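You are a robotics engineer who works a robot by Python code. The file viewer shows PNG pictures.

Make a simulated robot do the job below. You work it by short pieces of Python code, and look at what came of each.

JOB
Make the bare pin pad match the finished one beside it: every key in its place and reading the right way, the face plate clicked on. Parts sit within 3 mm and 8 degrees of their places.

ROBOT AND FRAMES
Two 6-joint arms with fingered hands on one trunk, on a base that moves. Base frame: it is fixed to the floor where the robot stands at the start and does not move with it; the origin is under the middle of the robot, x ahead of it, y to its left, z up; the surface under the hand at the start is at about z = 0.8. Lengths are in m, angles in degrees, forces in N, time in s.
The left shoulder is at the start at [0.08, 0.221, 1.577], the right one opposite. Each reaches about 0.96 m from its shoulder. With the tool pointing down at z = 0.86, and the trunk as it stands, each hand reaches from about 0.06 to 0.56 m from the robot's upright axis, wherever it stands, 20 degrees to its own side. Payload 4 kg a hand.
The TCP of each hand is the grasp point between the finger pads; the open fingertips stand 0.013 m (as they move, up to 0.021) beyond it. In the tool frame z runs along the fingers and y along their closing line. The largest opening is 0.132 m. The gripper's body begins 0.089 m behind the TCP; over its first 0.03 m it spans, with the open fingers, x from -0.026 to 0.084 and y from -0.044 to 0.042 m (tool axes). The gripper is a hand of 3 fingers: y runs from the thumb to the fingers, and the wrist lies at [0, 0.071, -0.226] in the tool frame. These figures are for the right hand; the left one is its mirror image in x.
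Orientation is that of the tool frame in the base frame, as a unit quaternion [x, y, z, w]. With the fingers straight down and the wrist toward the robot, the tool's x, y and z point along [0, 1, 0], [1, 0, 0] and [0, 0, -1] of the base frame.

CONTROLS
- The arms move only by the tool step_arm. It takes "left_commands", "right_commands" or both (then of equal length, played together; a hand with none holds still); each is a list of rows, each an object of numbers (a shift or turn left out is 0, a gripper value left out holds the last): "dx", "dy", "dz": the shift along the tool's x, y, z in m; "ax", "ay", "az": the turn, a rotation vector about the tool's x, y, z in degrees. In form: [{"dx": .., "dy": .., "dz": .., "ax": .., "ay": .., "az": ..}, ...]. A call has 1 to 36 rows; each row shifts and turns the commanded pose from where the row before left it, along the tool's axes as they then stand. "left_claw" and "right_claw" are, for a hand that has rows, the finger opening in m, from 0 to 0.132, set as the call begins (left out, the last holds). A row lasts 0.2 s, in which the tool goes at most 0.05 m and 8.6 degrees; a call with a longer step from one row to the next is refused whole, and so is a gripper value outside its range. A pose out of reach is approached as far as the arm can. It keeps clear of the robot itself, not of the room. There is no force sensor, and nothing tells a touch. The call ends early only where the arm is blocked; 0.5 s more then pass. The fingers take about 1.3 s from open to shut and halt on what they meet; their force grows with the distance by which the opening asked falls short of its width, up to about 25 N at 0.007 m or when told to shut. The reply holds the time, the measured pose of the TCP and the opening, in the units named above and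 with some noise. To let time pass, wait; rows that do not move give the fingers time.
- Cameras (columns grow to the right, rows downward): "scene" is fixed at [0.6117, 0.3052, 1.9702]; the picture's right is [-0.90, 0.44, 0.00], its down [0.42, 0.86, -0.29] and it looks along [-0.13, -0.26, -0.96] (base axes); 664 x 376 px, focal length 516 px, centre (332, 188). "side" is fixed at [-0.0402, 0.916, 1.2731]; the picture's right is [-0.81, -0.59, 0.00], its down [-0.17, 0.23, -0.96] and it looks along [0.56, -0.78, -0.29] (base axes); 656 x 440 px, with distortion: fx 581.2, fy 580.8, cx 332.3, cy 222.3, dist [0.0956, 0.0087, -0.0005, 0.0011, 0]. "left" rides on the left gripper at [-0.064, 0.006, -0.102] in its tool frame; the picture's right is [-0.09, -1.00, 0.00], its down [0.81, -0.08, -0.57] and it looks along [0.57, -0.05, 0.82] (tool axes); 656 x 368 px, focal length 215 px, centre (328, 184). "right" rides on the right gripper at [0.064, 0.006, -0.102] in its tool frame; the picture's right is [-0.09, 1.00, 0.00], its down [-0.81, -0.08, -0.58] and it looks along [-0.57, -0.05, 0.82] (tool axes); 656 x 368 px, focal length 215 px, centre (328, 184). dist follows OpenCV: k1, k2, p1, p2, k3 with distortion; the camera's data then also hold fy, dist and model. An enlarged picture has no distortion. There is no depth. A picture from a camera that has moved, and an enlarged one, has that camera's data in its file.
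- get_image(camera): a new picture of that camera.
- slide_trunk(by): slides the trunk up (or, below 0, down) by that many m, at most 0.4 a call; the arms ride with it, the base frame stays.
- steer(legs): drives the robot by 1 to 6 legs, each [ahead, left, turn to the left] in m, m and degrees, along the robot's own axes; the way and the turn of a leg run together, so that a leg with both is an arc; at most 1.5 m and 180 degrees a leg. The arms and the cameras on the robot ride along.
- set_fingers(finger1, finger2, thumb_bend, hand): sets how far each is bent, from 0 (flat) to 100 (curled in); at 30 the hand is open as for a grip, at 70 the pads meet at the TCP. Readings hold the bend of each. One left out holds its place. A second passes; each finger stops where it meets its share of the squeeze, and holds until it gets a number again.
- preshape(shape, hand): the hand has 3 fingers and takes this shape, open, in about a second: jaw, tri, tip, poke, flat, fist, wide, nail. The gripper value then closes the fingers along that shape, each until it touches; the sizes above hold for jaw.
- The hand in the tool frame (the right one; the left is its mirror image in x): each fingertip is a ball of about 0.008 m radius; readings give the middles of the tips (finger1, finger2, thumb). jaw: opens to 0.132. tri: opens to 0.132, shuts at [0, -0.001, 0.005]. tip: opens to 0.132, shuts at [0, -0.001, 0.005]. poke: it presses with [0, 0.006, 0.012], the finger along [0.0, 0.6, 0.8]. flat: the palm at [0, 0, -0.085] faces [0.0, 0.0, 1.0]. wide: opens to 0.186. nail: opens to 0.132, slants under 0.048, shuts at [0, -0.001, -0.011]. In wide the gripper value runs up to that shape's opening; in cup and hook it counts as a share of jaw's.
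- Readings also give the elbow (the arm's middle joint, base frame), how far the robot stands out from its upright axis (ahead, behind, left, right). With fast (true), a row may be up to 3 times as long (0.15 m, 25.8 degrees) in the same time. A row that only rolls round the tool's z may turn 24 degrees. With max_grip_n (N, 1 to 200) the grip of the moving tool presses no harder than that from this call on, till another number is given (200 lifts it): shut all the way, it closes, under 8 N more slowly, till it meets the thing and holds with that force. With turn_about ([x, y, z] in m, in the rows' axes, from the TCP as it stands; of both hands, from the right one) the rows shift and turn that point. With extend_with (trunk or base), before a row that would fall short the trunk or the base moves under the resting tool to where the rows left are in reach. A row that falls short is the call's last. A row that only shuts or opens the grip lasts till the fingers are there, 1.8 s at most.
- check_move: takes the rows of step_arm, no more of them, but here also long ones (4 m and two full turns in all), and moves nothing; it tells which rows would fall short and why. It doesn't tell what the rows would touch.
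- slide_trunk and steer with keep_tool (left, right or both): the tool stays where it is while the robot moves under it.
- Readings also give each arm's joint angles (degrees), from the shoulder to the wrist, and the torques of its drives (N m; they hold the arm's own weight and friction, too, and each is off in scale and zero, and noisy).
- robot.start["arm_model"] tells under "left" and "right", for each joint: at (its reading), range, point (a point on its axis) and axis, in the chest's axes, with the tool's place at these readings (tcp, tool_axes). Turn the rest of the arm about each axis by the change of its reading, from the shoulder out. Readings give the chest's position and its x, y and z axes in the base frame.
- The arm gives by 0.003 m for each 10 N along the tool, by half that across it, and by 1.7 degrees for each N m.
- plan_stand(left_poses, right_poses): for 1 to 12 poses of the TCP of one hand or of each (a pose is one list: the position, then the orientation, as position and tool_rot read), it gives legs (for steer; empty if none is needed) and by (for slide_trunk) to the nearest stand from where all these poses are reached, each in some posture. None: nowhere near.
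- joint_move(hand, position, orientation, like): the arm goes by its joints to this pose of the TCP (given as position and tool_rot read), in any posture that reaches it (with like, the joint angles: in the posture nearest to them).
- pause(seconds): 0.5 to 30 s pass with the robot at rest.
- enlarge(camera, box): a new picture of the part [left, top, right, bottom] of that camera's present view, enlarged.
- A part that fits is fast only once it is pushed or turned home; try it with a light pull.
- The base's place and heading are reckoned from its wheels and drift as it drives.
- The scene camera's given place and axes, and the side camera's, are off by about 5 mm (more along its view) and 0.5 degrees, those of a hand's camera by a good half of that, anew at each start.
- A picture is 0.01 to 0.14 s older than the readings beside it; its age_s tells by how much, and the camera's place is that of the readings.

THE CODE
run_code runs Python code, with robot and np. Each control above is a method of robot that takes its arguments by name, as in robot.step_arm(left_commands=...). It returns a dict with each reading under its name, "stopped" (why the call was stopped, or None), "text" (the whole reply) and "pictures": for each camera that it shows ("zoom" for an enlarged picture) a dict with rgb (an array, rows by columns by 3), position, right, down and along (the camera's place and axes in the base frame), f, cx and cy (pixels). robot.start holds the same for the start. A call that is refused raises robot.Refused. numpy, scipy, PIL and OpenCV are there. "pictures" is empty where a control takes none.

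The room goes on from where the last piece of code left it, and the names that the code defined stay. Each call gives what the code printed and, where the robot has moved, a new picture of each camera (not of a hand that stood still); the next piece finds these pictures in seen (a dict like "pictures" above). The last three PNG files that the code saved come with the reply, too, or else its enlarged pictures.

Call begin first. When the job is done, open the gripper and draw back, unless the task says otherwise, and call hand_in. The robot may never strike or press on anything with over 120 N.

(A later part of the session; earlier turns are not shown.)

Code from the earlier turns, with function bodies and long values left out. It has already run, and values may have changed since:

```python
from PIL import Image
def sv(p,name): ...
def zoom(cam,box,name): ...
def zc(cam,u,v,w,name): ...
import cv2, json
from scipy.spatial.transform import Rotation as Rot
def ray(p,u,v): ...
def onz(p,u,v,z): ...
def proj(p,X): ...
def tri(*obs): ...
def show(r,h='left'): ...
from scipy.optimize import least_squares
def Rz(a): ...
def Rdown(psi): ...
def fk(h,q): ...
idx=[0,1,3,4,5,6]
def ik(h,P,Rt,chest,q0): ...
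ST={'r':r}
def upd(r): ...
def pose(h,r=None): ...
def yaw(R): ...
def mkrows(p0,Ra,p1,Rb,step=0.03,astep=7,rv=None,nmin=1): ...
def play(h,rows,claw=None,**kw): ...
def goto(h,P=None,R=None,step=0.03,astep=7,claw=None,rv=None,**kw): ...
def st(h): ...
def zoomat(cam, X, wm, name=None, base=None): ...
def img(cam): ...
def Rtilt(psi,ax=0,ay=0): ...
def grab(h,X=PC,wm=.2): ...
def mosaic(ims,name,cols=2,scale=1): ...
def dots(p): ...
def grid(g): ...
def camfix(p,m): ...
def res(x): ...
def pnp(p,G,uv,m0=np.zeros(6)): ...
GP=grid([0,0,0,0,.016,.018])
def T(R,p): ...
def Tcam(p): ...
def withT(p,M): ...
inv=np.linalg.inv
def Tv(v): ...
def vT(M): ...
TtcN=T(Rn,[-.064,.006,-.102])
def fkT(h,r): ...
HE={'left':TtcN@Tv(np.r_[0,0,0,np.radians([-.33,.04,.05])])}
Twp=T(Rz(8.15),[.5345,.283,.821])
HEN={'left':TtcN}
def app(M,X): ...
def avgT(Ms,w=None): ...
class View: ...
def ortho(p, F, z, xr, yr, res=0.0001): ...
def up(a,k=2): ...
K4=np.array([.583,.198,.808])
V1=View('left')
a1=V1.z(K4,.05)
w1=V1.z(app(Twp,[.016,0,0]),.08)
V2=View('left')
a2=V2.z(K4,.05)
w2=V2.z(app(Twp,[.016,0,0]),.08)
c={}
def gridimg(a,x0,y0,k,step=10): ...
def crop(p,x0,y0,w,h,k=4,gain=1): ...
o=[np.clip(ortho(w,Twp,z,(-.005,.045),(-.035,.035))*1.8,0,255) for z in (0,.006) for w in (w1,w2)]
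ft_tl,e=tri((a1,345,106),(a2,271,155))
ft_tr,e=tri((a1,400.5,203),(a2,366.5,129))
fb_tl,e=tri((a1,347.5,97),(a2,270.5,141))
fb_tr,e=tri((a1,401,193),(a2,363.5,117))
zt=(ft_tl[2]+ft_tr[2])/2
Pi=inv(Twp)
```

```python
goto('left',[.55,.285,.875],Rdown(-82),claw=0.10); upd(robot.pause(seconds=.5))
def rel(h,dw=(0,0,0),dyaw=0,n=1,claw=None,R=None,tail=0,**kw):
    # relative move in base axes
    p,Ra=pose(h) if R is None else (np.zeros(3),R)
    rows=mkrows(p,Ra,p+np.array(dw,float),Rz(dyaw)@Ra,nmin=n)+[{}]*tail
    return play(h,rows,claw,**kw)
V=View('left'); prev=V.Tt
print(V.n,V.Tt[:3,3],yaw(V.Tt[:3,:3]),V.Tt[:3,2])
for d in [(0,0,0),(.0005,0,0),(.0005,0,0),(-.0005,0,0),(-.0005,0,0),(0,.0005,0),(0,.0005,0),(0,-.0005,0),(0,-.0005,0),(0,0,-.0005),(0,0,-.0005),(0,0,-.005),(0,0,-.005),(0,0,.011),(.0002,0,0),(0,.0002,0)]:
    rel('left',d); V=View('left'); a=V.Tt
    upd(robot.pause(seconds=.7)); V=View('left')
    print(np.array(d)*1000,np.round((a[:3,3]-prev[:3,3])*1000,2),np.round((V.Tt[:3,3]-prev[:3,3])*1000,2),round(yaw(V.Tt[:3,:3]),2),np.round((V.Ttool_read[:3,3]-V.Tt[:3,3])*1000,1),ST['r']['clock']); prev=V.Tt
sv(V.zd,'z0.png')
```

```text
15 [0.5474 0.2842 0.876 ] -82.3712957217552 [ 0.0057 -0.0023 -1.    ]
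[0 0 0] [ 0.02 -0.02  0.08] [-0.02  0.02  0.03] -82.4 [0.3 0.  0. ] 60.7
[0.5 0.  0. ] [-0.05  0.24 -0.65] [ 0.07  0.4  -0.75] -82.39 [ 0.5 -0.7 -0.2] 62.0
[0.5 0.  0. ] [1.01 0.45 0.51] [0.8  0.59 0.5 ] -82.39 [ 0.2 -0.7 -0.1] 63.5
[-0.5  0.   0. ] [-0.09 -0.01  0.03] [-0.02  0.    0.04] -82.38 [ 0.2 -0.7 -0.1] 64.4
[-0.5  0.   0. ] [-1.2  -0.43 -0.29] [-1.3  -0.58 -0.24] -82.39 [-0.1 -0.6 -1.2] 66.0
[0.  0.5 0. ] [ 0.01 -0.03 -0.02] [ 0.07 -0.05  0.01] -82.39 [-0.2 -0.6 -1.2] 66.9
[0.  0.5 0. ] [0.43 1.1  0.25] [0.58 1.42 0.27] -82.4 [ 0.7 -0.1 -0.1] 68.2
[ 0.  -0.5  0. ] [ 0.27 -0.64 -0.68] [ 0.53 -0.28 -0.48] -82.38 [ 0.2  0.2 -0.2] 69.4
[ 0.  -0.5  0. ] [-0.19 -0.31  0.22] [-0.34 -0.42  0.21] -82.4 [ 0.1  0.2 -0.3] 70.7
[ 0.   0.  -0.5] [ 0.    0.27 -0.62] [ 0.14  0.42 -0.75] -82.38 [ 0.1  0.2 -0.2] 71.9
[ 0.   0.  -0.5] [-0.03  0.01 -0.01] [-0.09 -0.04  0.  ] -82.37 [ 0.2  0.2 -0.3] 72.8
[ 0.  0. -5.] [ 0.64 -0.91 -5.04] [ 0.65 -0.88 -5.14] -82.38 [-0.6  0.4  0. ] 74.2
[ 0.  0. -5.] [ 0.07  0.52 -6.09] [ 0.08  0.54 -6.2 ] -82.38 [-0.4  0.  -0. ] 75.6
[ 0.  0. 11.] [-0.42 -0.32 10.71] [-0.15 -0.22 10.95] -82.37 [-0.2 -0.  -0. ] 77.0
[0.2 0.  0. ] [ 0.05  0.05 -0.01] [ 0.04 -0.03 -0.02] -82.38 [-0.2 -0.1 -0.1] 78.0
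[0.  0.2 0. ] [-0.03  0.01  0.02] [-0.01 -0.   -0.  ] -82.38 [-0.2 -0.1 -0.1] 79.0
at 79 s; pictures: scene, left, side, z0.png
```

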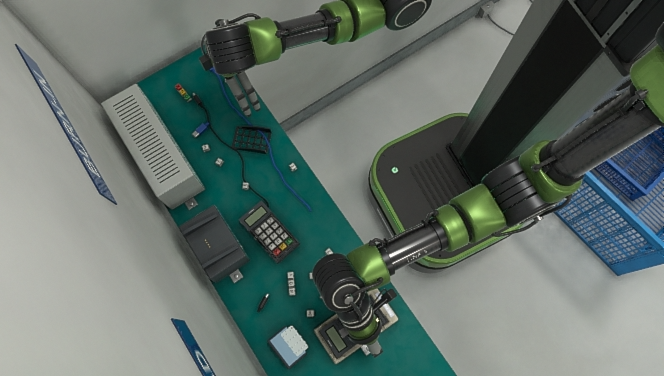

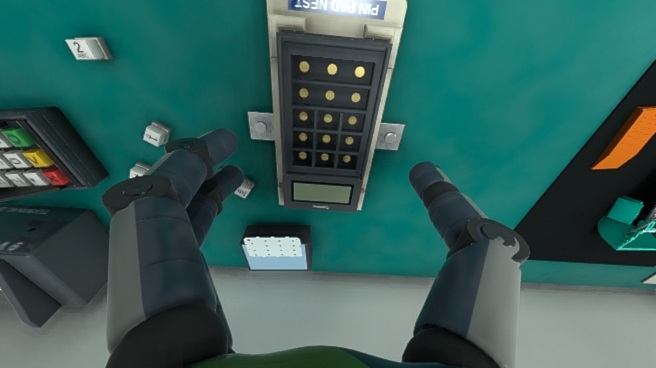

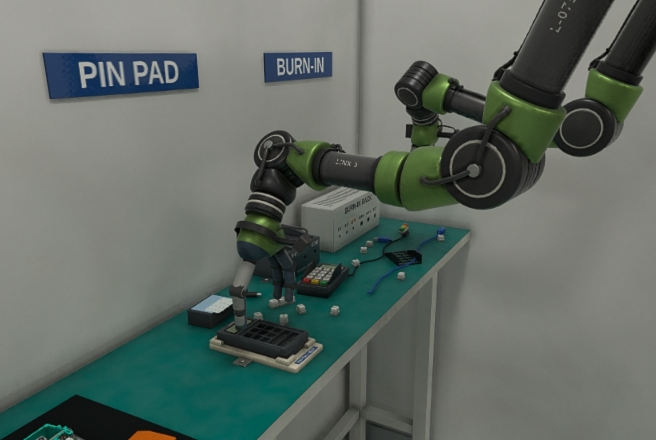

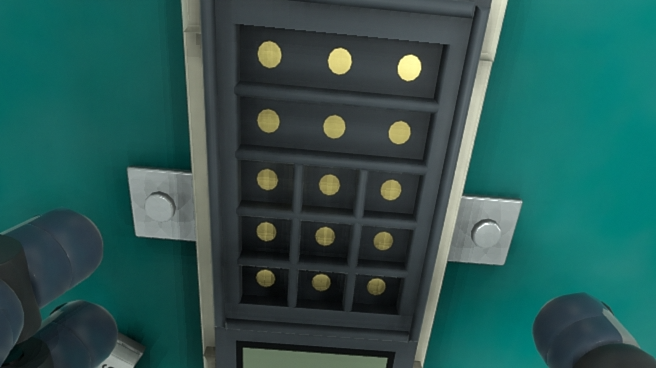

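```python
CMD={}
def Tread(h): p,R=pose(h); return T(R,p)
CMD['left']=View('left').Tt.copy(); CMD['right']=Tread('right')
def mv(h,P=None,R=None,step=0.03,astep=7,claw=None,dyaw=None,tail=0,check=False,gain=.25,**kw):
    C=CMD[h]; P=C[:3,3].copy() if P is None else np.array(P,float); R=C[:3,:3].copy() if R is None else R
    if dyaw is not None:
        rv=C[:3,:3].T@np.array([0,0,np.radians(dyaw)]); R=Rz(dyaw)@C[:3,:3]
    else: rv=None
    rows=mkrows(C[:3,3],C[:3,:3],P,R,step,astep,rv)+[{}]*tail
    if check:
        t=robot.check_move(**{h+'_commands':rows[:36]})['text']
        if 'every row is in reach' not in t: raise Exception(t)
    r=play(h,rows,claw,**kw)
    CMD[h]=T(R,P); M=Tread(h); e=M[:3,3]-P; ea=np.degrees(np.linalg.norm(vT(inv(CMD[h])@M)[3:]))
    if r['stopped'] or np.linalg.norm(e)>.005 or ea>2:
        print('OFF',e*1000,ea,r['stopped']); CMD[h]=M
        raise Exception('move off: '+r['text'])
    if gain and np.linalg.norm(C[:3,3]-P)>.01: CMD[h]=avgT([CMD[h],M],[1-gain,gain])
    return r
def wait(t=.5): return upd(robot.pause(seconds=t))
def grip(h,g,n=3,**kw): return play(h,[{}]*n,g,**kw)
ims=[]
mv('left',[.50,.36,.90],Rdown(-82+30))
for sh in ['jaw','tri','tip']:
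    upd(robot.preshape(shape=sh,hand='left')); r=grip('left',.011,5); print(sh,r['left_fingertips'],r['left_bend'],r['left_finger_gap'])
    p,_=zoomat('side',CMD['left'][:3,3]+[0,0,.015],.1); ims.append(p['rgb'])
    p,_=zoomat('left',CMD['left'][:3,3],.08); ims.append(p['rgb'])
mosaic(ims,'m.png')
```

```text
jaw [[-0.0119, 0.0126, 0.0051], [0.0126, 0.0127, 0.0051], [0.0008, -0.0139, 0.0039]] [67.0, 67.0, 67.0] 0.0101
tri [[-0.0117, 0.0144, 0.005], [0.0122, 0.0135, 0.0053], [0.001, -0.0135, 0.0039]] [67.0, 67.0, 67.0] 0.0106
tip [[-0.0125, 0.0127, 0.0048], [0.0124, 0.0137, 0.0048], [0.0, -0.014, 0.0047]] [67.0, 67.0, 67.0] 0.0104
at 93 s; pictures: scene, left, side, m.png
```

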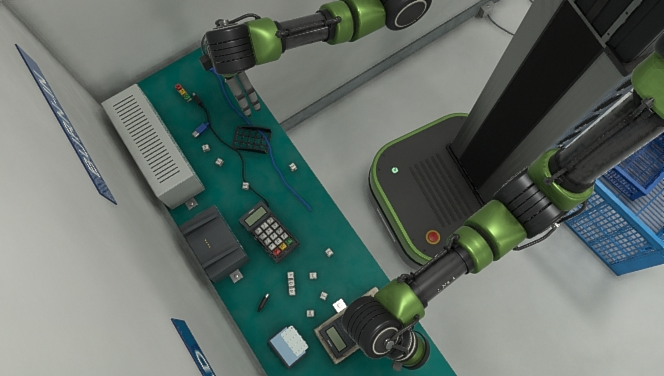

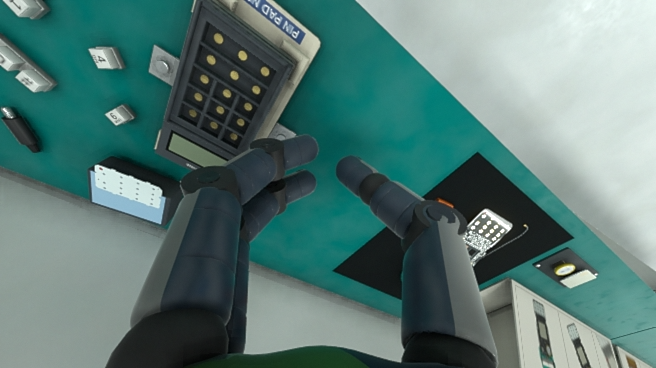

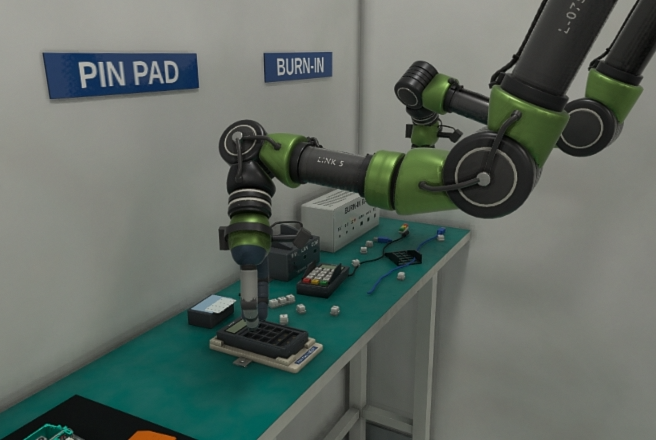

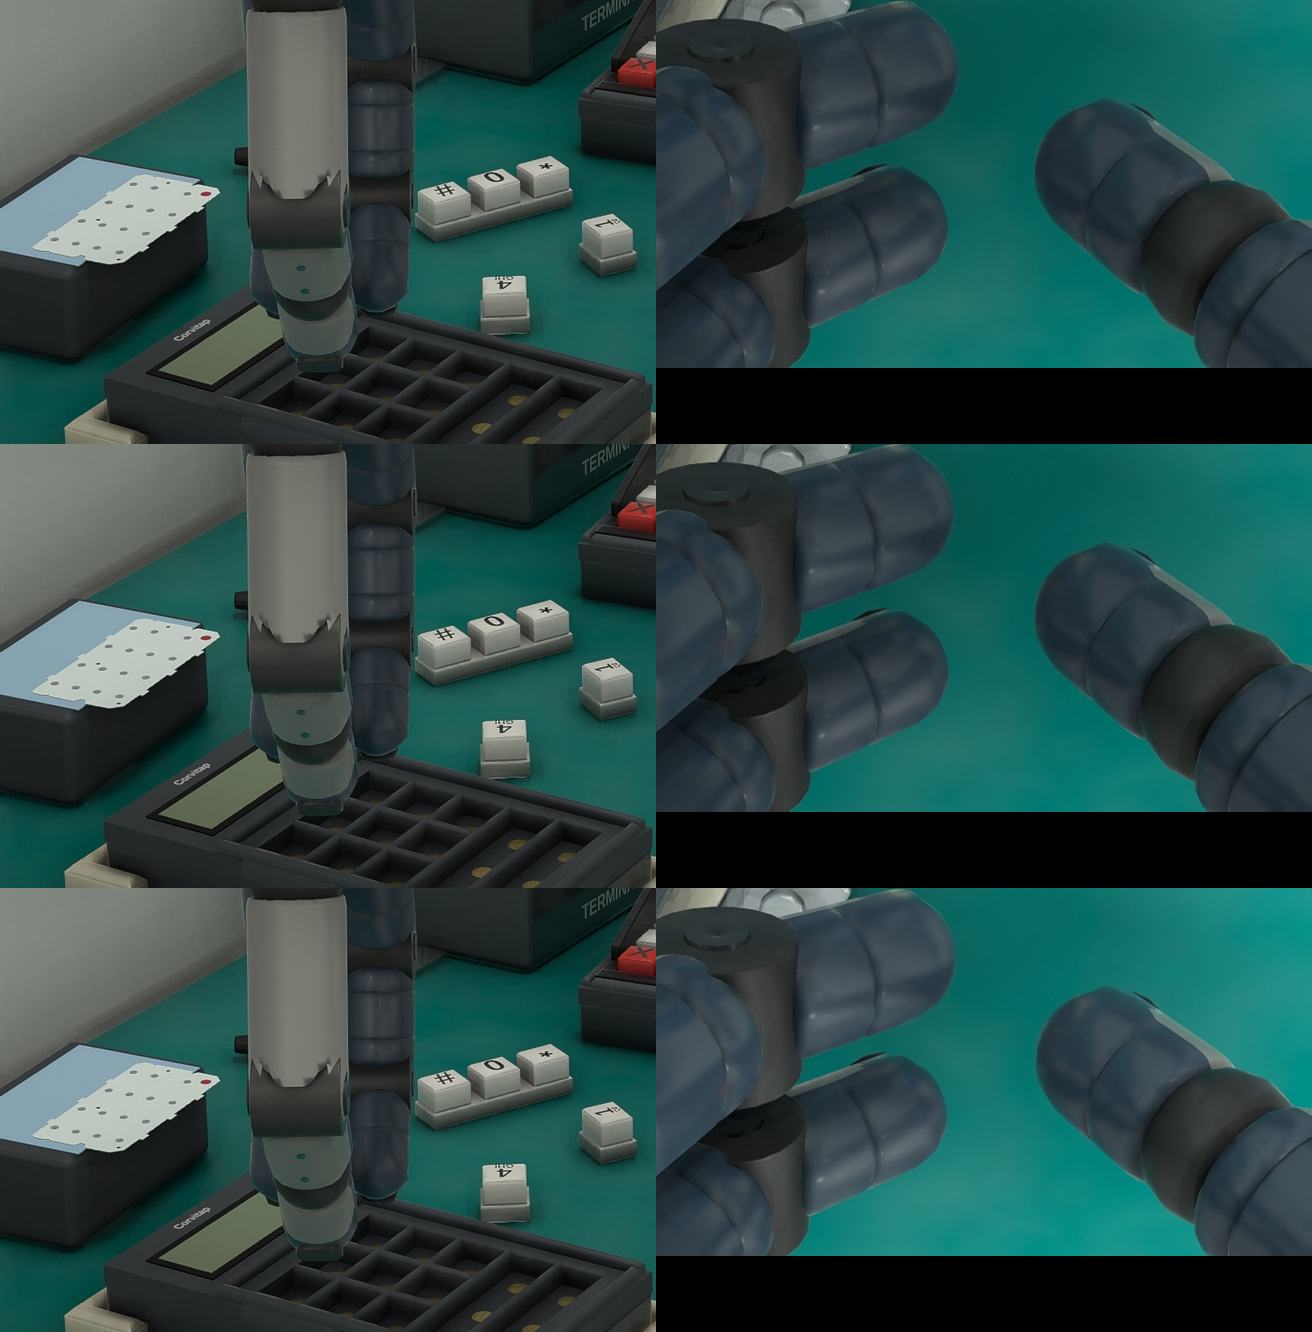

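```python
from scipy.ndimage import map_coordinates, gaussian_filter
def keyboxes(strip=False):
    if strip: return [((-.00635,-.02535,0),(.00635,.02535,.0045))]+[((-.0055,y-.0065,.0045),(.0055,y+.0065,.0123)) for y in(-.018,0,.018)]
    return [((-.00635,-.00735,0),(.00635,.00735,.0045)),((-.0055,-.0065,.0045),(.0055,.0065,.0123))]
def hitbox(o,P,lo,hi,eps=5e-5):
    d=P-o; lo=np.array(lo)+eps; hi=np.array(hi)-eps
    with np.errstate(divide='ignore',invalid='ignore'):
        t0=(lo-o)/d; t1=(hi-o)/d
    tn=np.minimum(t0,t1).max(1); tf=np.maximum(t0,t1).min(1)
    return tn,tf
def edges(boxes,o,ds=.0005):
    # visible edge samples: point, tangent, silhouette flag, outward hint
    P=[];Tg=[];Sil=[];Out=[]
    for lo,hi in boxes:
        lo=np.array(lo);hi=np.array(hi)
        for a in range(3):
            b,c_=[k for k in range(3) if k!=a]
            for sb in(0,1):
                for sc in(0,1):
                    n=max(2,int((hi[a]-lo[a]-.0012)/ds)); p=np.zeros((n,3)); p[:,a]=np.linspace(lo[a]+.0006,hi[a]-.0006,n)
                    p[:,b]=(lo,hi)[sb][b]; p[:,c_]=(lo,hi)[sc][c_]
                    vb=(o[b]-p[0,b])*(2*sb-1)>0; vc=(o[c_]-p[0,c_])*(2*sc-1)>0
                    if not(vb or vc): continue
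                    t=np.zeros(3);t[a]=1; out=np.zeros(3); out[b]=2*sb-1; out[c_]=2*sc-1
                    for q in p: P.append(q);Tg.append(t);Sil.append(vb!=vc);Out.append(out)
    P,Tg,Sil,Out=map(np.array,(P,Tg,Sil,Out)); vis=np.ones(len(P),bool)
    for lo,hi in boxes:
        tn,tf=hitbox(o,P,lo,hi); vis&=~((tn<tf)&(tn<1))
        tn,tf=hitbox(o,P+Out*2e-4,lo,hi); Sil&=~(tn<tf)
    return P[vis],Tg[vis],Sil[vis],Out[vis]
def occl(o,P,balls,r=.0092):
    m=np.zeros(len(P),bool); d=P-o; L=np.linalg.norm(d,axis=1); d=d/L[:,None]
    for b in balls:
        t=d@(b-o); m|=(np.linalg.norm(o+d*t[:,None]-b,axis=1)<r)
    return m
def tipballs(h,Tt,r=None):
    tp=np.array((r or ST['r'])[h+'_fingertips']); tp[:2,0]=np.sign(tp[:2,0])*.012; tp[2,0]=0; B=[]
    for t in tp:
        s=np.sign(t[1]) if abs(t[1])>1e-4 else 1
        for k in (0,.005,.01,.015,.02): B.append(t+k*np.array([0,s*.5,-.86]))
    return app(Tt,np.array(B))
def drawkey(p,Tk,strip=False,a=None,col=(255,0,255),k=1):
    a=up(p['rgb'],k) if a is None else a
    P,_,Sil,_=edges(keyboxes(strip),app(inv(Tk),p['position']))
    for (u,v),s_ in zip(proj(p,app(Tk,P))*k,Sil): cv2.circle(a,(int(u),int(v)),1,col if s_ else (255,160,0),-1)
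    u=proj(p,app(Tk,[[0,0,.0125],[.008,0,.0125]]))*k; cv2.arrowedLine(a,tuple(map(int,u[0])),tuple(map(int,u[1])),(0,120,255),1)
    return a
def fitkey(ps,Tk,strip=False,sig=(.003,.003,1e-5,1e-4,1e-4,.2),balls=(),ranges=(.002,.001,.0005,.0003),chan=None,verbose=False):
    if isinstance(ps,dict): ps=[ps]
    Tk0=Tk.copy(); x=np.zeros(6); ctr=T(np.eye(3),[0,0,.011])
    mk=lambda x:Tk0@ctr@Tv(x)@inv(ctr)
    As=[gaussian_filter(np.log((p['rgb'][...,0] if chan is None else chan(p['rgb'].astype(float))).astype(float)+25),.8) for p in ps]
    for rg in ranges:
        Tk=mk(x); M=[]
        for p,A in zip(ps,As):
            P,Tg,Sil,Out=edges(keyboxes(strip),app(inv(Tk),p['position'])); P,Tg,Out=P[Sil],Tg[Sil],Out[Sil]
            W=app(Tk,P); ok=~occl(p['position'],W,balls); P,Tg,Out,W=P[ok],Tg[ok],Out[ok],W[ok]
            uv=proj(p,W); t=proj(p,app(Tk,P+Tg*1e-4))-uv; t/=np.linalg.norm(t,axis=1)[:,None]+1e-12
            n=np.stack([t[:,1],-t[:,0]],1); n*=np.sign(((proj(p,app(Tk,P+Out*1e-4))-uv)*n).sum(1))[:,None]
            sc=p['f']/((Tk[:3,3]-p['position'])@p['along']); ss=np.arange(-rg*sc-1,rg*sc+1.01,.25)
            Q=uv[:,None]+n[:,None]*ss[None,:,None]
            I=sum(map_coordinates(A,[Q[...,1]+k*t[:,None,1]-.5,Q[...,0]+k*t[:,None,0]-.5],order=1,mode='nearest') for k in(-1.5,0,1.5))/3
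            G=-np.gradient(I,axis=1)*4; j=G.argmax(1); g=G.max(1); ok=(g>.04)&(j>0)&(j<len(ss)-1)
            M.append((p,P[ok],(uv+n*ss[j][:,None])[ok],n[ok],sc,len(ok)))
        def f(x):
            Tk=mk(x); return np.concatenate([((proj(p,app(Tk,P))-q)*n).sum(1)/sc/.0001 for p,P,q,n,sc,_ in M]+[3*x/np.array(sig)])
        s_=least_squares(f,x,x_scale=[1e-3]*3+[.1]*3,loss='soft_l1' if rg>.0006 else 'cauchy',f_scale=max(1,rg/.0004)); x=s_.x
    e=np.abs(s_.fun[:-6])*.1
    return mk(x),(round(float(np.median(e)),3),int((e<.2).sum()),sum(m[-1] for m in M))
ZT=.8003
def Tkey(x,y,a,z=ZT): return T(Rz(a),[x,y,z])
def kyaw(Tk): return np.degrees(np.arctan2(Tk[1,0],Tk[0,0]))
def kstr(Tk): return '%s yaw %.1f tilt %s'%(np.round(Tk[:3,3]*1000,2),kyaw(Tk),np.round(np.degrees(Tk[:2,2]),1))
for ps in ([a1],[a2],[a1,a2]):
    Tk,e=fitkey(ps,Tkey(.583,.198,130)); print(kstr(Tk),e)
Tk2,e=fitkey([a1,a2],Tk,sig=(.003,.003,.003,.1,.1,.2)); print(kstr(Tk2),e)
V=View('left'); p=V.z(V.Tt[:3,3],.08); a=p['rgb'].copy()
def drawball(p,a,b,r=.008,k=1):
    d=b-p['position']; L=np.linalg.norm(d); d/=L; e1=np.cross(d,[0,.3,1]);e1/=np.linalg.norm(e1);e2=np.cross(d,e1)
    for t in np.linspace(0,2*np.pi,60):
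        u=proj(p,b+r*(np.cos(t)*e1+np.sin(t)*e2))[0]*k; cv2.circle(a,(int(u[0]),int(u[1])),1,(255,255,0),-1)
for b in [(.012,.0135,.005),(-.012,.0135,.005),(0,-.014,.0045)]: drawball(p,a,app(V.Tt,b))
mosaic([drawkey(a1,Tk,k=3)[240:830,700:1300],drawkey(a2,Tk,k=3)[240:830,700:1300],a],'m.png')
```

```text
[582.95 197.85 800.3 ] yaw 131.6 tilt [ 0. -0.] (0.022, 126, 128)
[582.96 197.84 800.3 ] yaw 131.7 tilt [-0. -0.] (0.046, 142, 143)
[582.95 197.85 800.3 ] yaw 131.7 tilt [-0. -0.] (0.043, 268, 271)
[582.93 197.9  800.42] yaw 131.8 tilt [-0.2 -0.4] (0.032, 270, 272)
at 93 s; pictures: m.png
```

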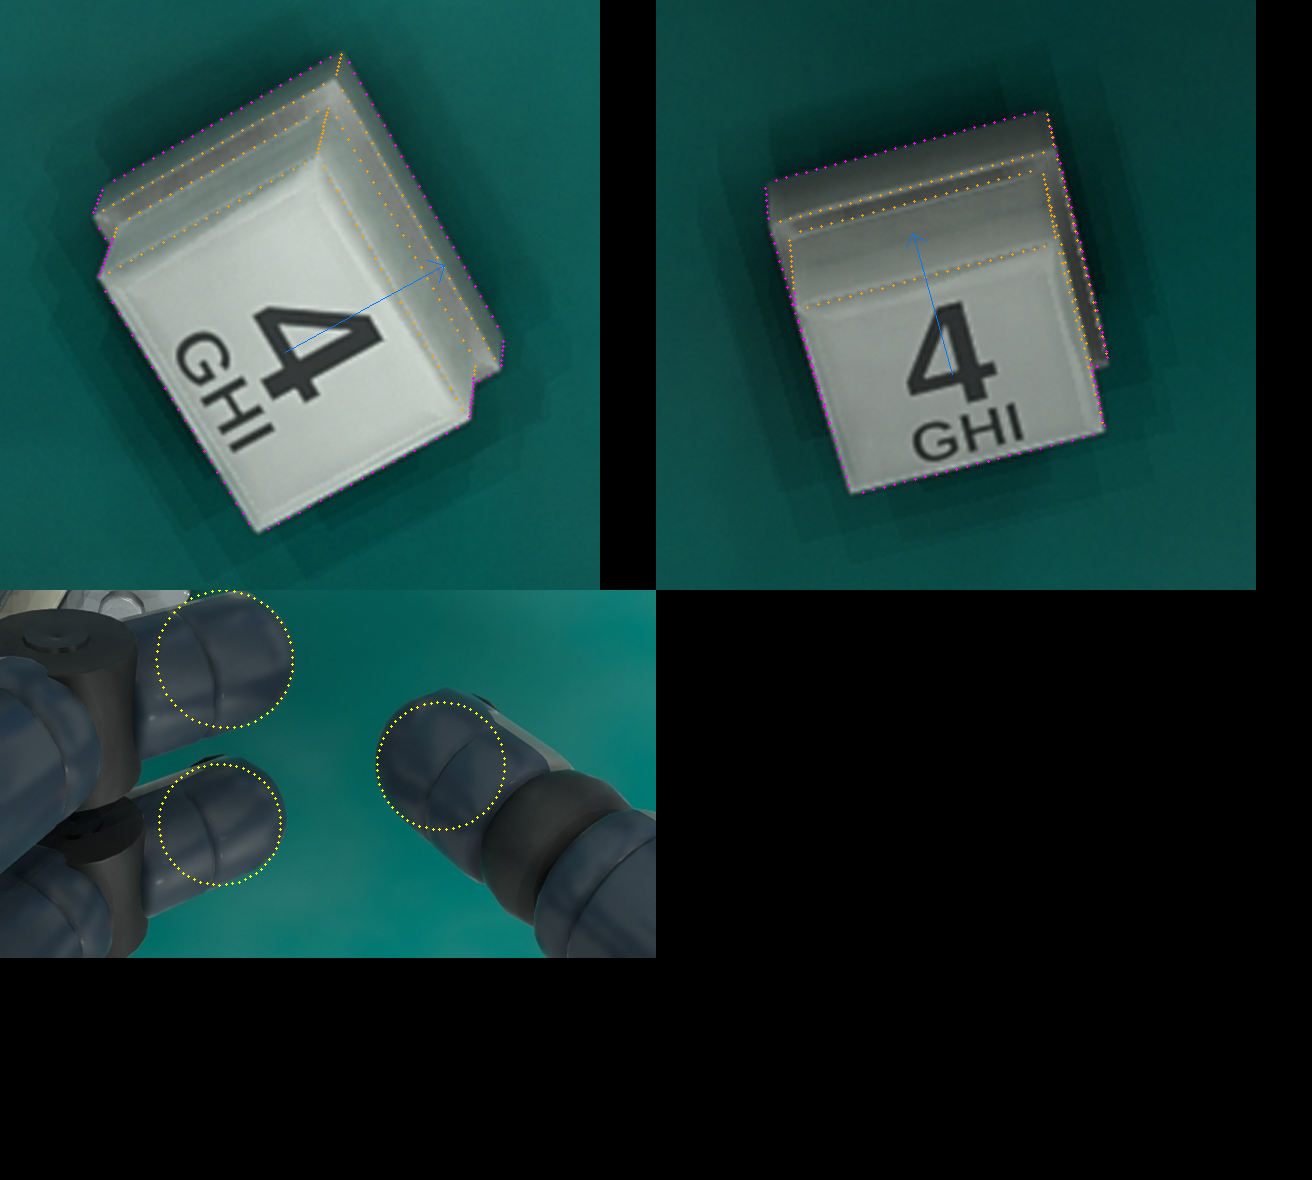

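```python
KEY={'4':Tk}
mv('left',[.60,.17,.90],Rdown(-82),claw=.11); wait()
V=View('left'); print(V.n)
ims=[]
for n,X in dict(k1=[.5834,.1465,.807],k2=[.5286,.116,.807],k6=[.625,.218,.807],s0=[.635,.141,.807]).items():
    p=V.z(X,.07 if n!='s0' else .09); ims.append(np.hstack([ortho(p,T(np.eye(3),X),.0056,(-.03,.03),(-.03,.03),1.5e-4)]))
mosaic(ims,'m.png',4)
def reach(h,P,psi,cz):
    out=[]
    s=1 if h=='left' else -1
    for q0 in ([0,15,0,80,-40*s,-95,-85*s],[15*s,15,0,80,40*s,-95,85*s],[0,30,0,50,0,-100,0]):
        q,e=ik(h,np.array(P),Rdown(psi),np.array([.004,0,cz]),q0)
        if e<.002: return np.round(q[idx]).astype(int)
    return None
for cz in (1.43,1.49,1.53,1.56):
    print(cz)
    for P in ([.567,.288,.84],[.503,.278,.84]):
        print('  ',[(psi,reach('left',P,psi,cz)) for psi in (-172,-82,8,98)])
```

```text
15
1.43
   [(-172, None), (-82, array([  0,  18,  74, -40, -97, -85])), (8, None), (98, array([  16,   18,   74, -140,   97,  -94]))]
   [(-172, None), (-82, array([  -2,    8,   88,  -40, -101,  -87])), (8, None), (98, array([  17,    8,   89, -140,  101,  -93]))]
1.49
   [(-172, None), (-82, array([  0,  20,  62, -39, -89, -79])), (8, array([   8,   36,   36,    0, -112,    0])), (98, array([  16,   20,   62, -140,   89, -101]))]
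   [(-172, None), (-82, array([ -2,   9,  77, -39, -93, -80])), (8, None), (98, array([  17,    9,   77, -141,   93,  -99]))]
1.53
   [(-172, None), (-82, array([  0,  23,  50, -40, -82, -73])), (8, None), (98, array([  16,   23,   50, -140,   82, -107]))]
   [(-172, None), (-82, array([ -2,  10,  68, -39, -88, -76])), (8, array([   8,   23,   50,    0, -113,    0])), (98, array([  17,   10,   68, -141,   87, -104]))]
1.56
   [(-172, None), (-82, array([  0,  27,  38, -41, -76, -68])), (8, None), (98, array([  16,   27,   39, -139,   76, -112]))]
   [(-172, None), (-82, array([ -2,  12,  60, -40, -83, -72])), (8, array([   8,   27,   38,    0, -105,    0])), (98, array([  17,   12,   60, -140,   83, -108]))]
at 96 s; pictures: scene, left, side, m.png
```

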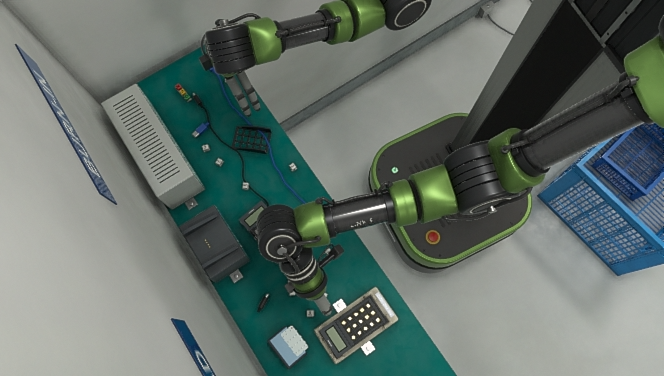

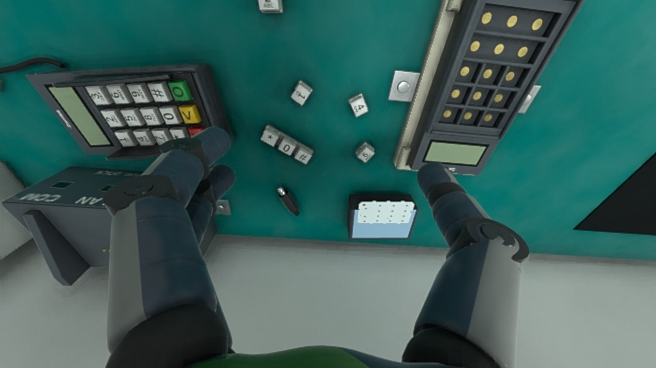

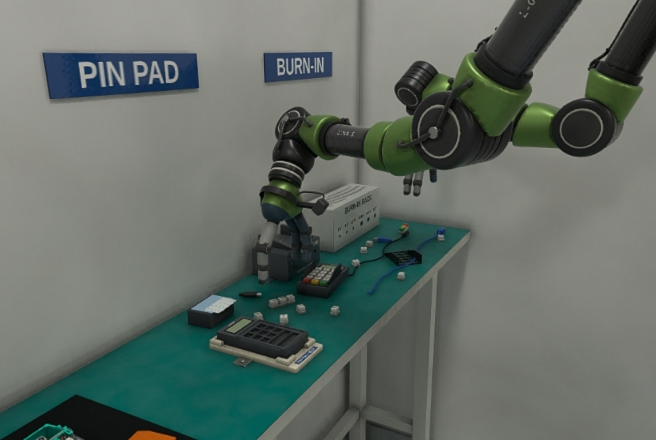

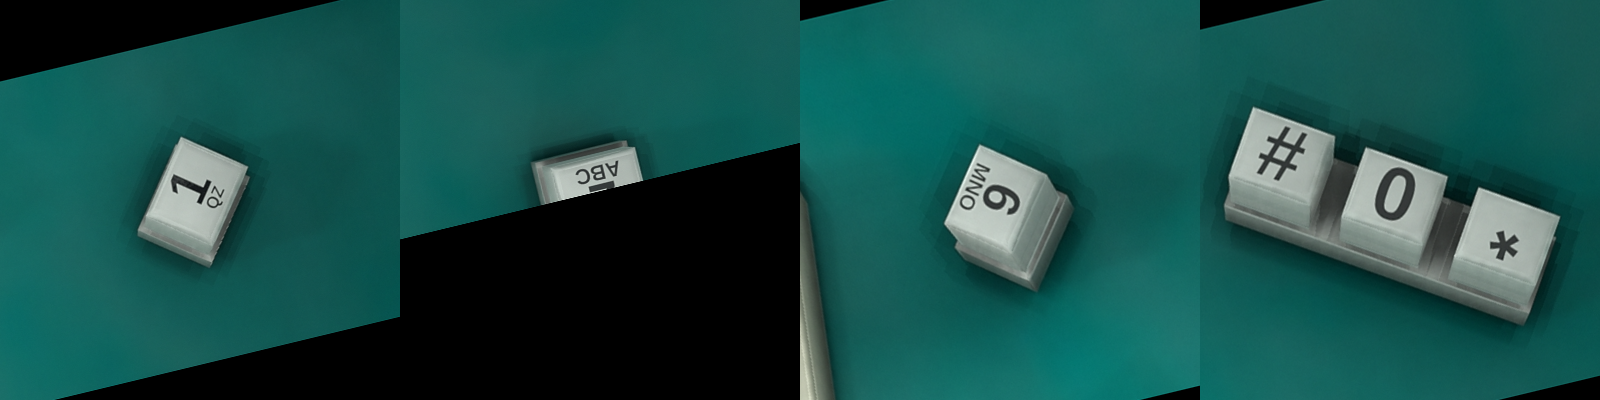

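```python
def locate(V,name,Tk0,strip=False,wm=None,store=True,**kw):
    p=V.z(app(Tk0,[0,0,.007]),wm or (.1 if strip else .05))
    Tk,e=fitkey(p,Tk0,strip,balls=tipballs(V.h,V.Tt),**kw)
    if store: KEY[name]=Tk
    print(name,kstr(Tk),e); return Tk,drawkey(p,Tk,strip)
ims=[locate(V,'1',Tkey(.5834,.1465,66))[1],locate(V,'6',Tkey(.6255,.218,-114))[1],locate(V,'s',Tkey(.635,.141,161),True)[1]]
mv('left',[.575,.09,.92],Rdown(-90)); wait()
V=View('left'); ims.append(locate(V,'2',Tkey(.5286,.116,-168))[1])
mosaic(ims,'m.png')
mv('left',[.62,.03,.92],Rdown(-90)); wait()
VF1=View('left',False); f1=VF1.z([.628,.03,.825],.2)
mv('left',[.61,.04,.92],Rdown(-160)); wait()
VF2=View('left',False); f2=VF2.z([.628,.03,.825],.18)
mosaic([up(f1['rgb']),up(f2['rgb'])],'m2.png',1)
```

```text
1 [584.81 147.02 800.3 ] yaw 65.9 tilt [0. 0.] (0.024, 121, 142)
6 [625.26 218.81 800.3 ] yaw -114.0 tilt [ 0. -0.] (0.041, 129, 130)
s [635.69 141.89 800.3 ] yaw 160.4 tilt [ 0. -0.] (0.037, 297, 297)
2 [529.6 115.6 800.3] yaw -166.3 tilt [0. 0.] (0.026, 116, 120)
at 103 s; pictures: scene, left, side, m.png, m2.png
```

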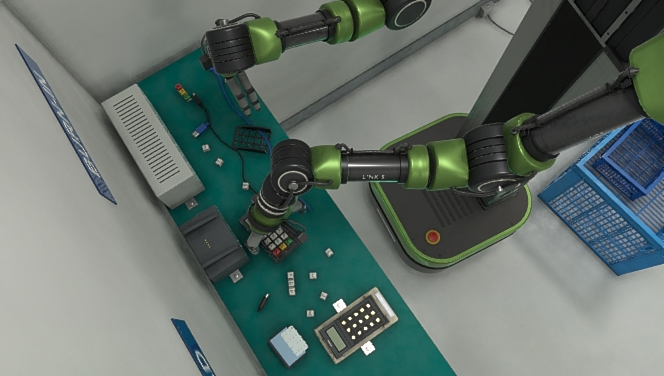

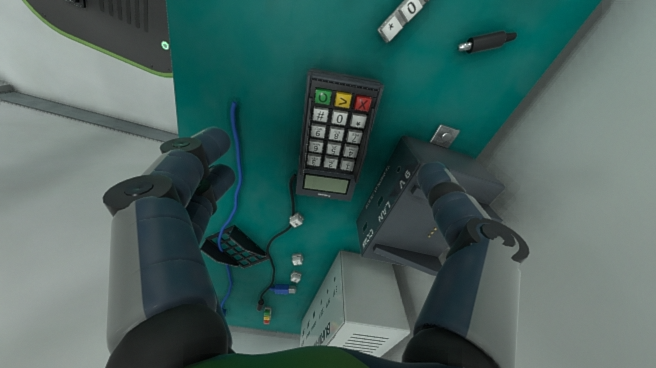

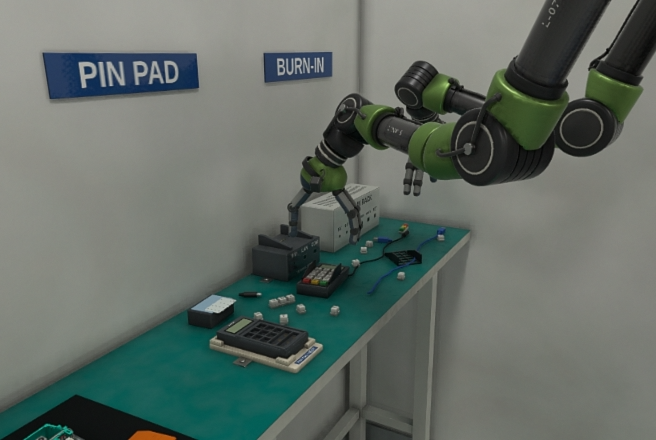

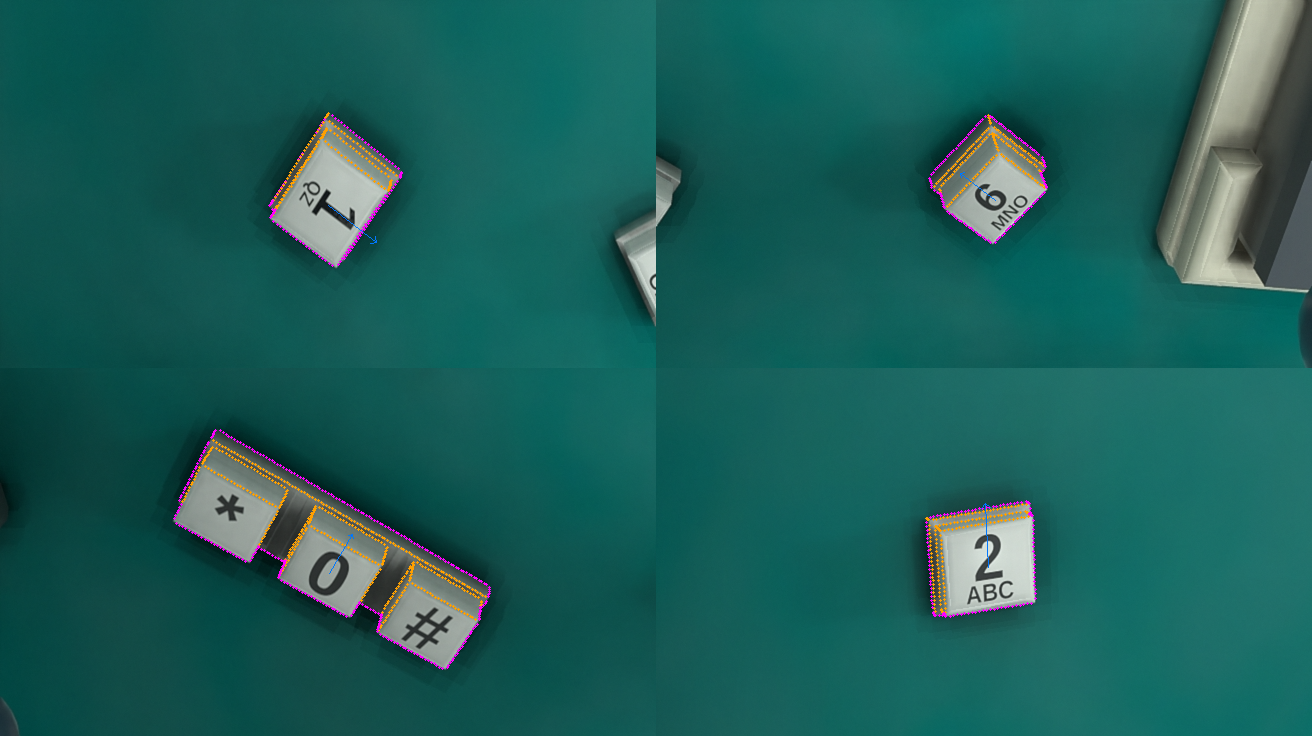

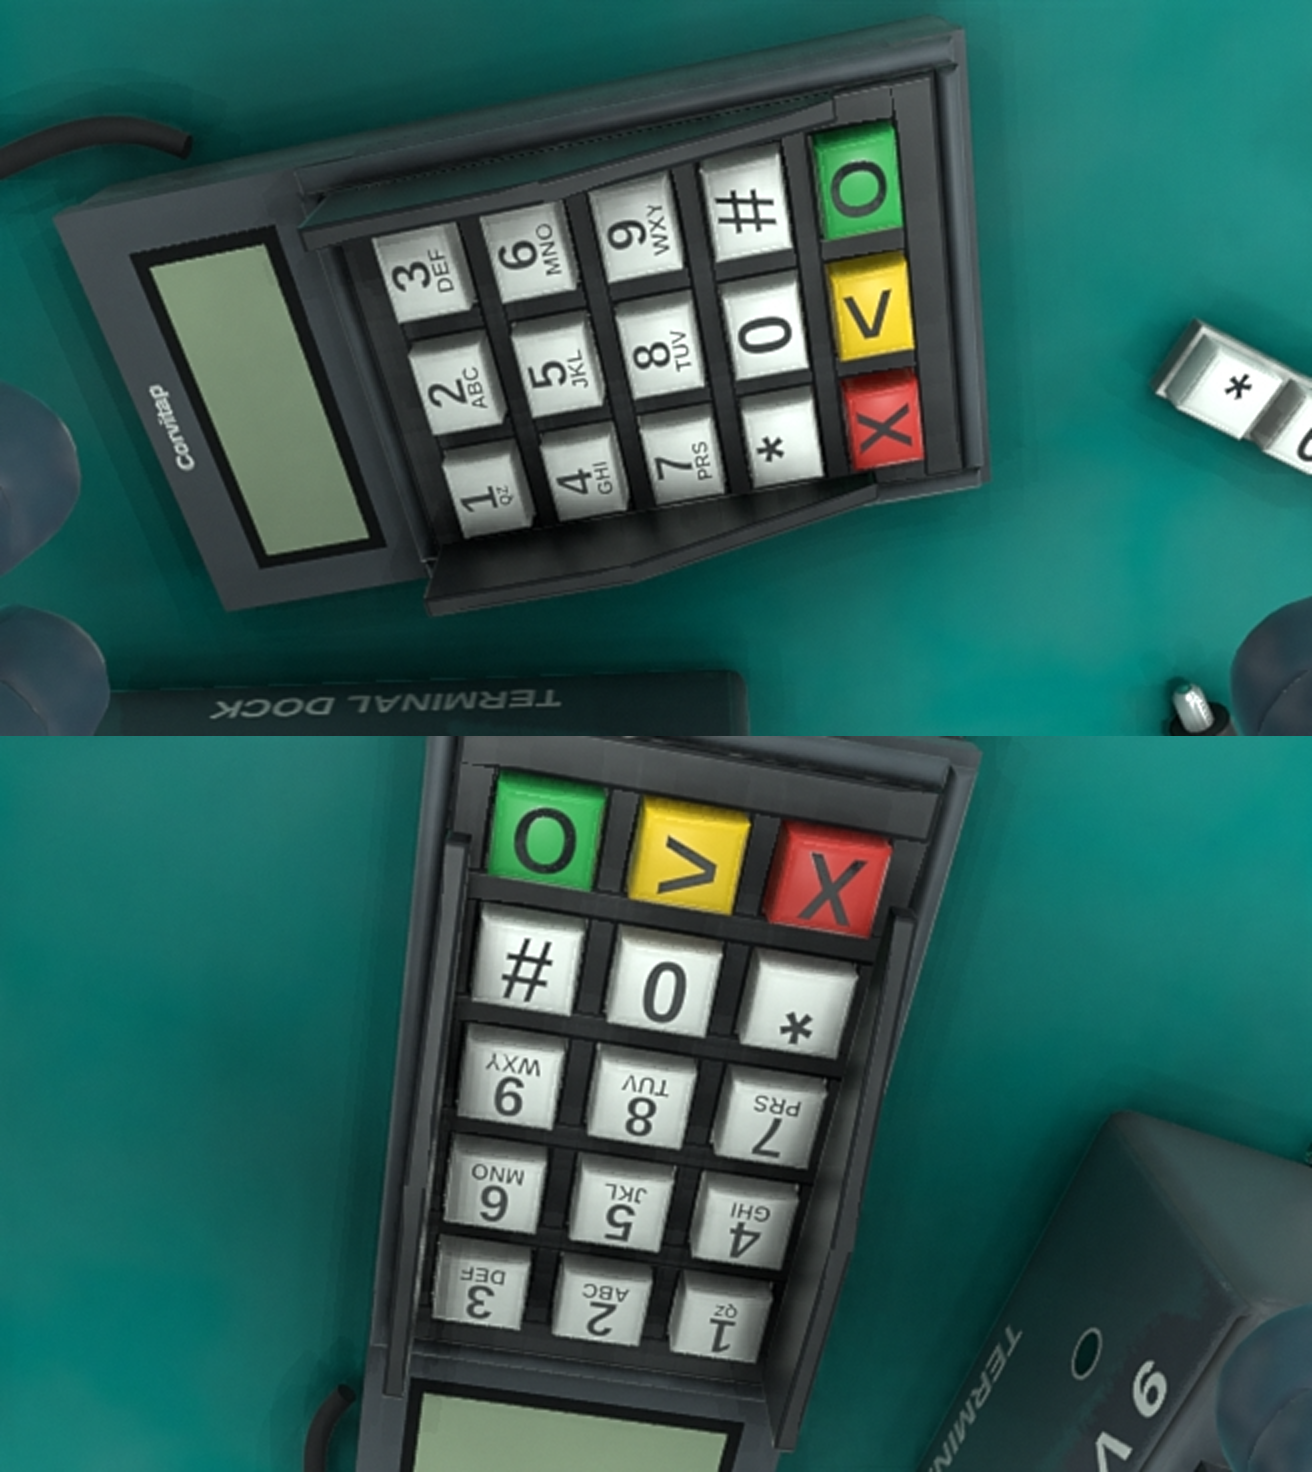

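```python
def chestp(): return np.array(ST['r']['chest position'])
def wrap(a): return (a+180)%360-180
def travel(h,P,psi,psi0=None,dry=False,step=.025,astep=5.5,claw=None,qlim=110,**kw):
    # straight way to P, yaw running psi0->psi (no wrap), leaning the hand where the wrist would meet its limit
    C=CMD[h]; p0=C[:3,3]; P=np.array(P,float); psi0=yaw(C[:3,:3]) if psi0 is None else psi0
    n=int(max(1,np.ceil(np.linalg.norm(P-p0)/step),np.ceil(abs(psi-psi0)/astep)))
    q=ST['r'][h+'_joint angles']; sh=chestp()+[.075,.22 if h=='left' else -.22,0]
    def Rof(p,ps,t):
        d=p-sh; d[2]=0; d/=np.linalg.norm(d); return Rot.from_rotvec(np.radians(t)*np.cross(d,[0,0,1])).as_matrix()@Rdown(ps)
    pts=[(p0+(P-p0)*i/n,psi0+(psi-psi0)*i/n) for i in range(n+1)]; tl=[]
    for i,(p,ps) in enumerate(pts):
        for t in range(0,61,4):
            q2,e=ik(h,p,Rof(p,ps,t),chestp(),q)
            if e<.002 and abs(q2[5])<(qlim if 0<i<n else 114.5): break
        else: raise Exception('no way at %s %s'%(p,ps))
        q=q2; tl.append(t)
    tl=np.array(tl,float)
    if tl[-1]>0: raise Exception('end needs lean %s'%tl)
    tl=np.array([max(tl-3.5*np.abs(np.arange(n+1)-i)) for i in range(n+1)]); tl[-1]=0
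    if dry: return tl,np.round(q)
    rows=[];pp,RR=p0,C[:3,:3]
    for (p,ps),t in list(zip(pts,tl))[1:]:
        R=Rof(p,ps,t); rows+=mkrows(pp,RR,p,R,.04,8); pp,RR=p,R
    t=robot.check_move(**{h+'_commands':rows[:36]})['text']
    if 'every row is in reach' not in t: raise Exception(t)
    r=play(h,rows,claw,**kw); CMD[h]=T(RR,pp); M=Tread(h); e=M[:3,3]-pp; ea=np.degrees(np.linalg.norm(vT(inv(CMD[h])@M)[3:]))
    if r['stopped'] or np.linalg.norm(e)>.006 or ea>2:
        CMD[h]=M; raise Exception('travel off %s %s '%(e,ea)+r['text'])
    CMD[h]=avgT([CMD[h],M],[.6,.4]); return r
def servo(h,measure,tol=(.0003,.0003,.0004),atol=.7,tries=12,verbose=True,zup=.0015,ttol=1.0):
    # measure() -> (present tool pose, wanted tool pose), in one common frame with z up
    B=[];A=[]
    for k in range(tries):
        Ta,Tg=measure(); e=Ta[:3,3]-Tg[:3,3]; ea=Rot.from_matrix(Ta[:3,:3]@Tg[:3,:3].T).as_rotvec()
        if verbose: print('  servo',k,np.round(e*1000,2),np.round(np.degrees(ea),2))
        et=Tg[:3,:3].T@e
        if np.all(np.abs(et)<=np.array(tol)) and abs(np.degrees(ea[2]))<atol and np.degrees(np.hypot(*ea[:2]))<ttol: return True
        if k==tries-1: return False
        C=CMD[h]; B.append(C[:3,3]-e); P=np.mean(B[-4:],0) if np.linalg.norm(e)<.0015 else B[-1]
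        if np.linalg.norm(e)>=.0015: B=B[-1:]
        R=C[:3,:3]
        if abs(np.degrees(ea[2]))>atol*.7 or np.degrees(np.hypot(*ea[:2]))>ttol*.8: R=Rot.from_rotvec(-ea).as_matrix()@R
        if np.linalg.norm(P-C[:3,3])<.0009:
            mid=P+[0,0,zup]; rows=mkrows(C[:3,3],C[:3,:3],mid,R)+[{}]+mkrows(mid,R,P,R)
        else: rows=mkrows(C[:3,3],C[:3,:3],P,R,step=.004)
        r=play(h,rows+[{}]); CMD[h]=T(R,P)
        if r['stopped']: raise Exception('servo stopped')
        wait(.5)
def graspT(Tk,k90=-1,d=.0015,strip=False):
    # tool pose for key pose Tk; tool yaw = key yaw + 90*k90
    yk=.0017 if k90%2 else .0011
    R=Rdown(kyaw(Tk)+90*k90); p=app(Tk,[0,0,.0123-d+.0048])-R[:,1]*yk
    return T(R,p)
G=graspT(KEY['1']); print(G[:3,3],yaw(G[:3,:3]))
for k,ps in [('1',-24.1),('4',41.7),('s',70.4),('2',103.7),('6',156)]:
    for z in (.816,.85):
        q,e=ik('left',np.r_[KEY[k][:2,3],z],Rdown(ps),chestp(),[10,20,0,60,30*np.sign(ps),-100,ps]); print(k,z,np.round(q),round(e,4))
print(travel('left',np.r_[G[:2,3],.86],-70,dry=True))
```

```text
[0.5833 0.1477 0.8159] -24.13515523492355
1 0.816 [-10.  46.   0.  12.  -9. -97. -12.] 0.0252
1 0.85 [ -10.   39.    0.   31.   -9. -110.  -14.] 0.0
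4 0.816 [  3.  38.   0.  28.  24. -98.  36.] 0.0
4 0.85 [   3.   32.    0.   44.   25. -108.   40.] 0.0
s 0.816 [ -1.  46.   0.  12.  39. -76.  56.] 0.0284
s 0.85 [ -1.  40.   0.  30.  38. -86.  63.] 0.0
2 0.816 [ -5.  10.   0.  72.  40. -72.  99.] 0.0
2 0.85 [ -5.   8.   0.  80.  39. -77. 103.] 0.0
6 0.816 [  3.  18.   0.  61.  25. -45. 140.] 0.0
6 0.85 [  3.  16.   0.  69.  22. -51. 144.] 0.0
(array([0., 0., 0., 0., 0., 0., 0., 0., 0., 0., 0., 0., 0., 0., 0., 0., 0., 0.]), array([ -15.,   29.,    0.,   52.,  -33., -104.,  -57.]))
at 103 s; pictures: none, as the robot has not moved
```

```python
def trunk(by,keep='both'):
    r=upd(robot.slide_trunk(by=by,keep_tool=keep))
    for h in('left','right'):
        M=Tread(h)
        if np.linalg.norm(M[:3,3]-CMD[h][:3,3])>.004: CMD[h]=M
        else: CMD[h]=avgT([CMD[h],M],[.4,.6])
    return r
CMD['right']=Tread('right')
travel('left',[.585,.12,.90],-90,claw=.026)
trunk(-.03); st('left')
travel('left',np.r_[G[:2,3],.845],-65)
print(travel('left',np.r_[G[:2,3],.829],yaw(G[:3,:3]),dry=True))
travel('left',np.r_[G[:2,3],.829],yaw(G[:3,:3])); wait(); st('left')
V=View('left'); print(V.n,V.Tt[:3,3],V.Ttool_read[:3,3])
Tk,a=locate(V,'1',KEY['1'],store=False)
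Tk,a=locate(V,'1',KEY['1'],store=False,sig=(.003,.003,.003,1e-4,1e-4,.2))
Image.fromarray(a).save('z0.png')
```

```text
left [0.5848 0.12   0.9006] yaw -90.00 z [-0.004 -0.    -1.   ] gap 0.0262 q [-18.8, 23.9, 0.0, 71.8, -39.3, -106.3, -79.0] chest [0.0031, -0.0011, 1.46] t 107.6
(array([ 0. ,  1.5,  5. ,  8.5, 12. , 12.5, 16. , 16. ,  0. ]), array([ -10.,   38.,    0.,   35.,  -10., -112.,  -15.]))
left [0.5842 0.1493 0.829 ] yaw -24.24 z [ 0.0034  0.0022 -1.    ] gap 0.0262 q [-10.2, 36.2, 0.0, 39.2, -10.0, -114.0, -14.7] chest [0.0048, -0.0004, 1.4591] t 112.4
0 [0.5848 0.1495 0.8286] [0.5848 0.1495 0.8286]
1 [583.91 146.35 800.3 ] yaw 65.9 tilt [-0.  0.] (0.052, 135, 136)
1 [584.01 146.63 799.68] yaw 66.0 tilt [-0.  0.] (0.03, 134, 136)
at 112 s; pictures: scene, left, side, z0.png
```

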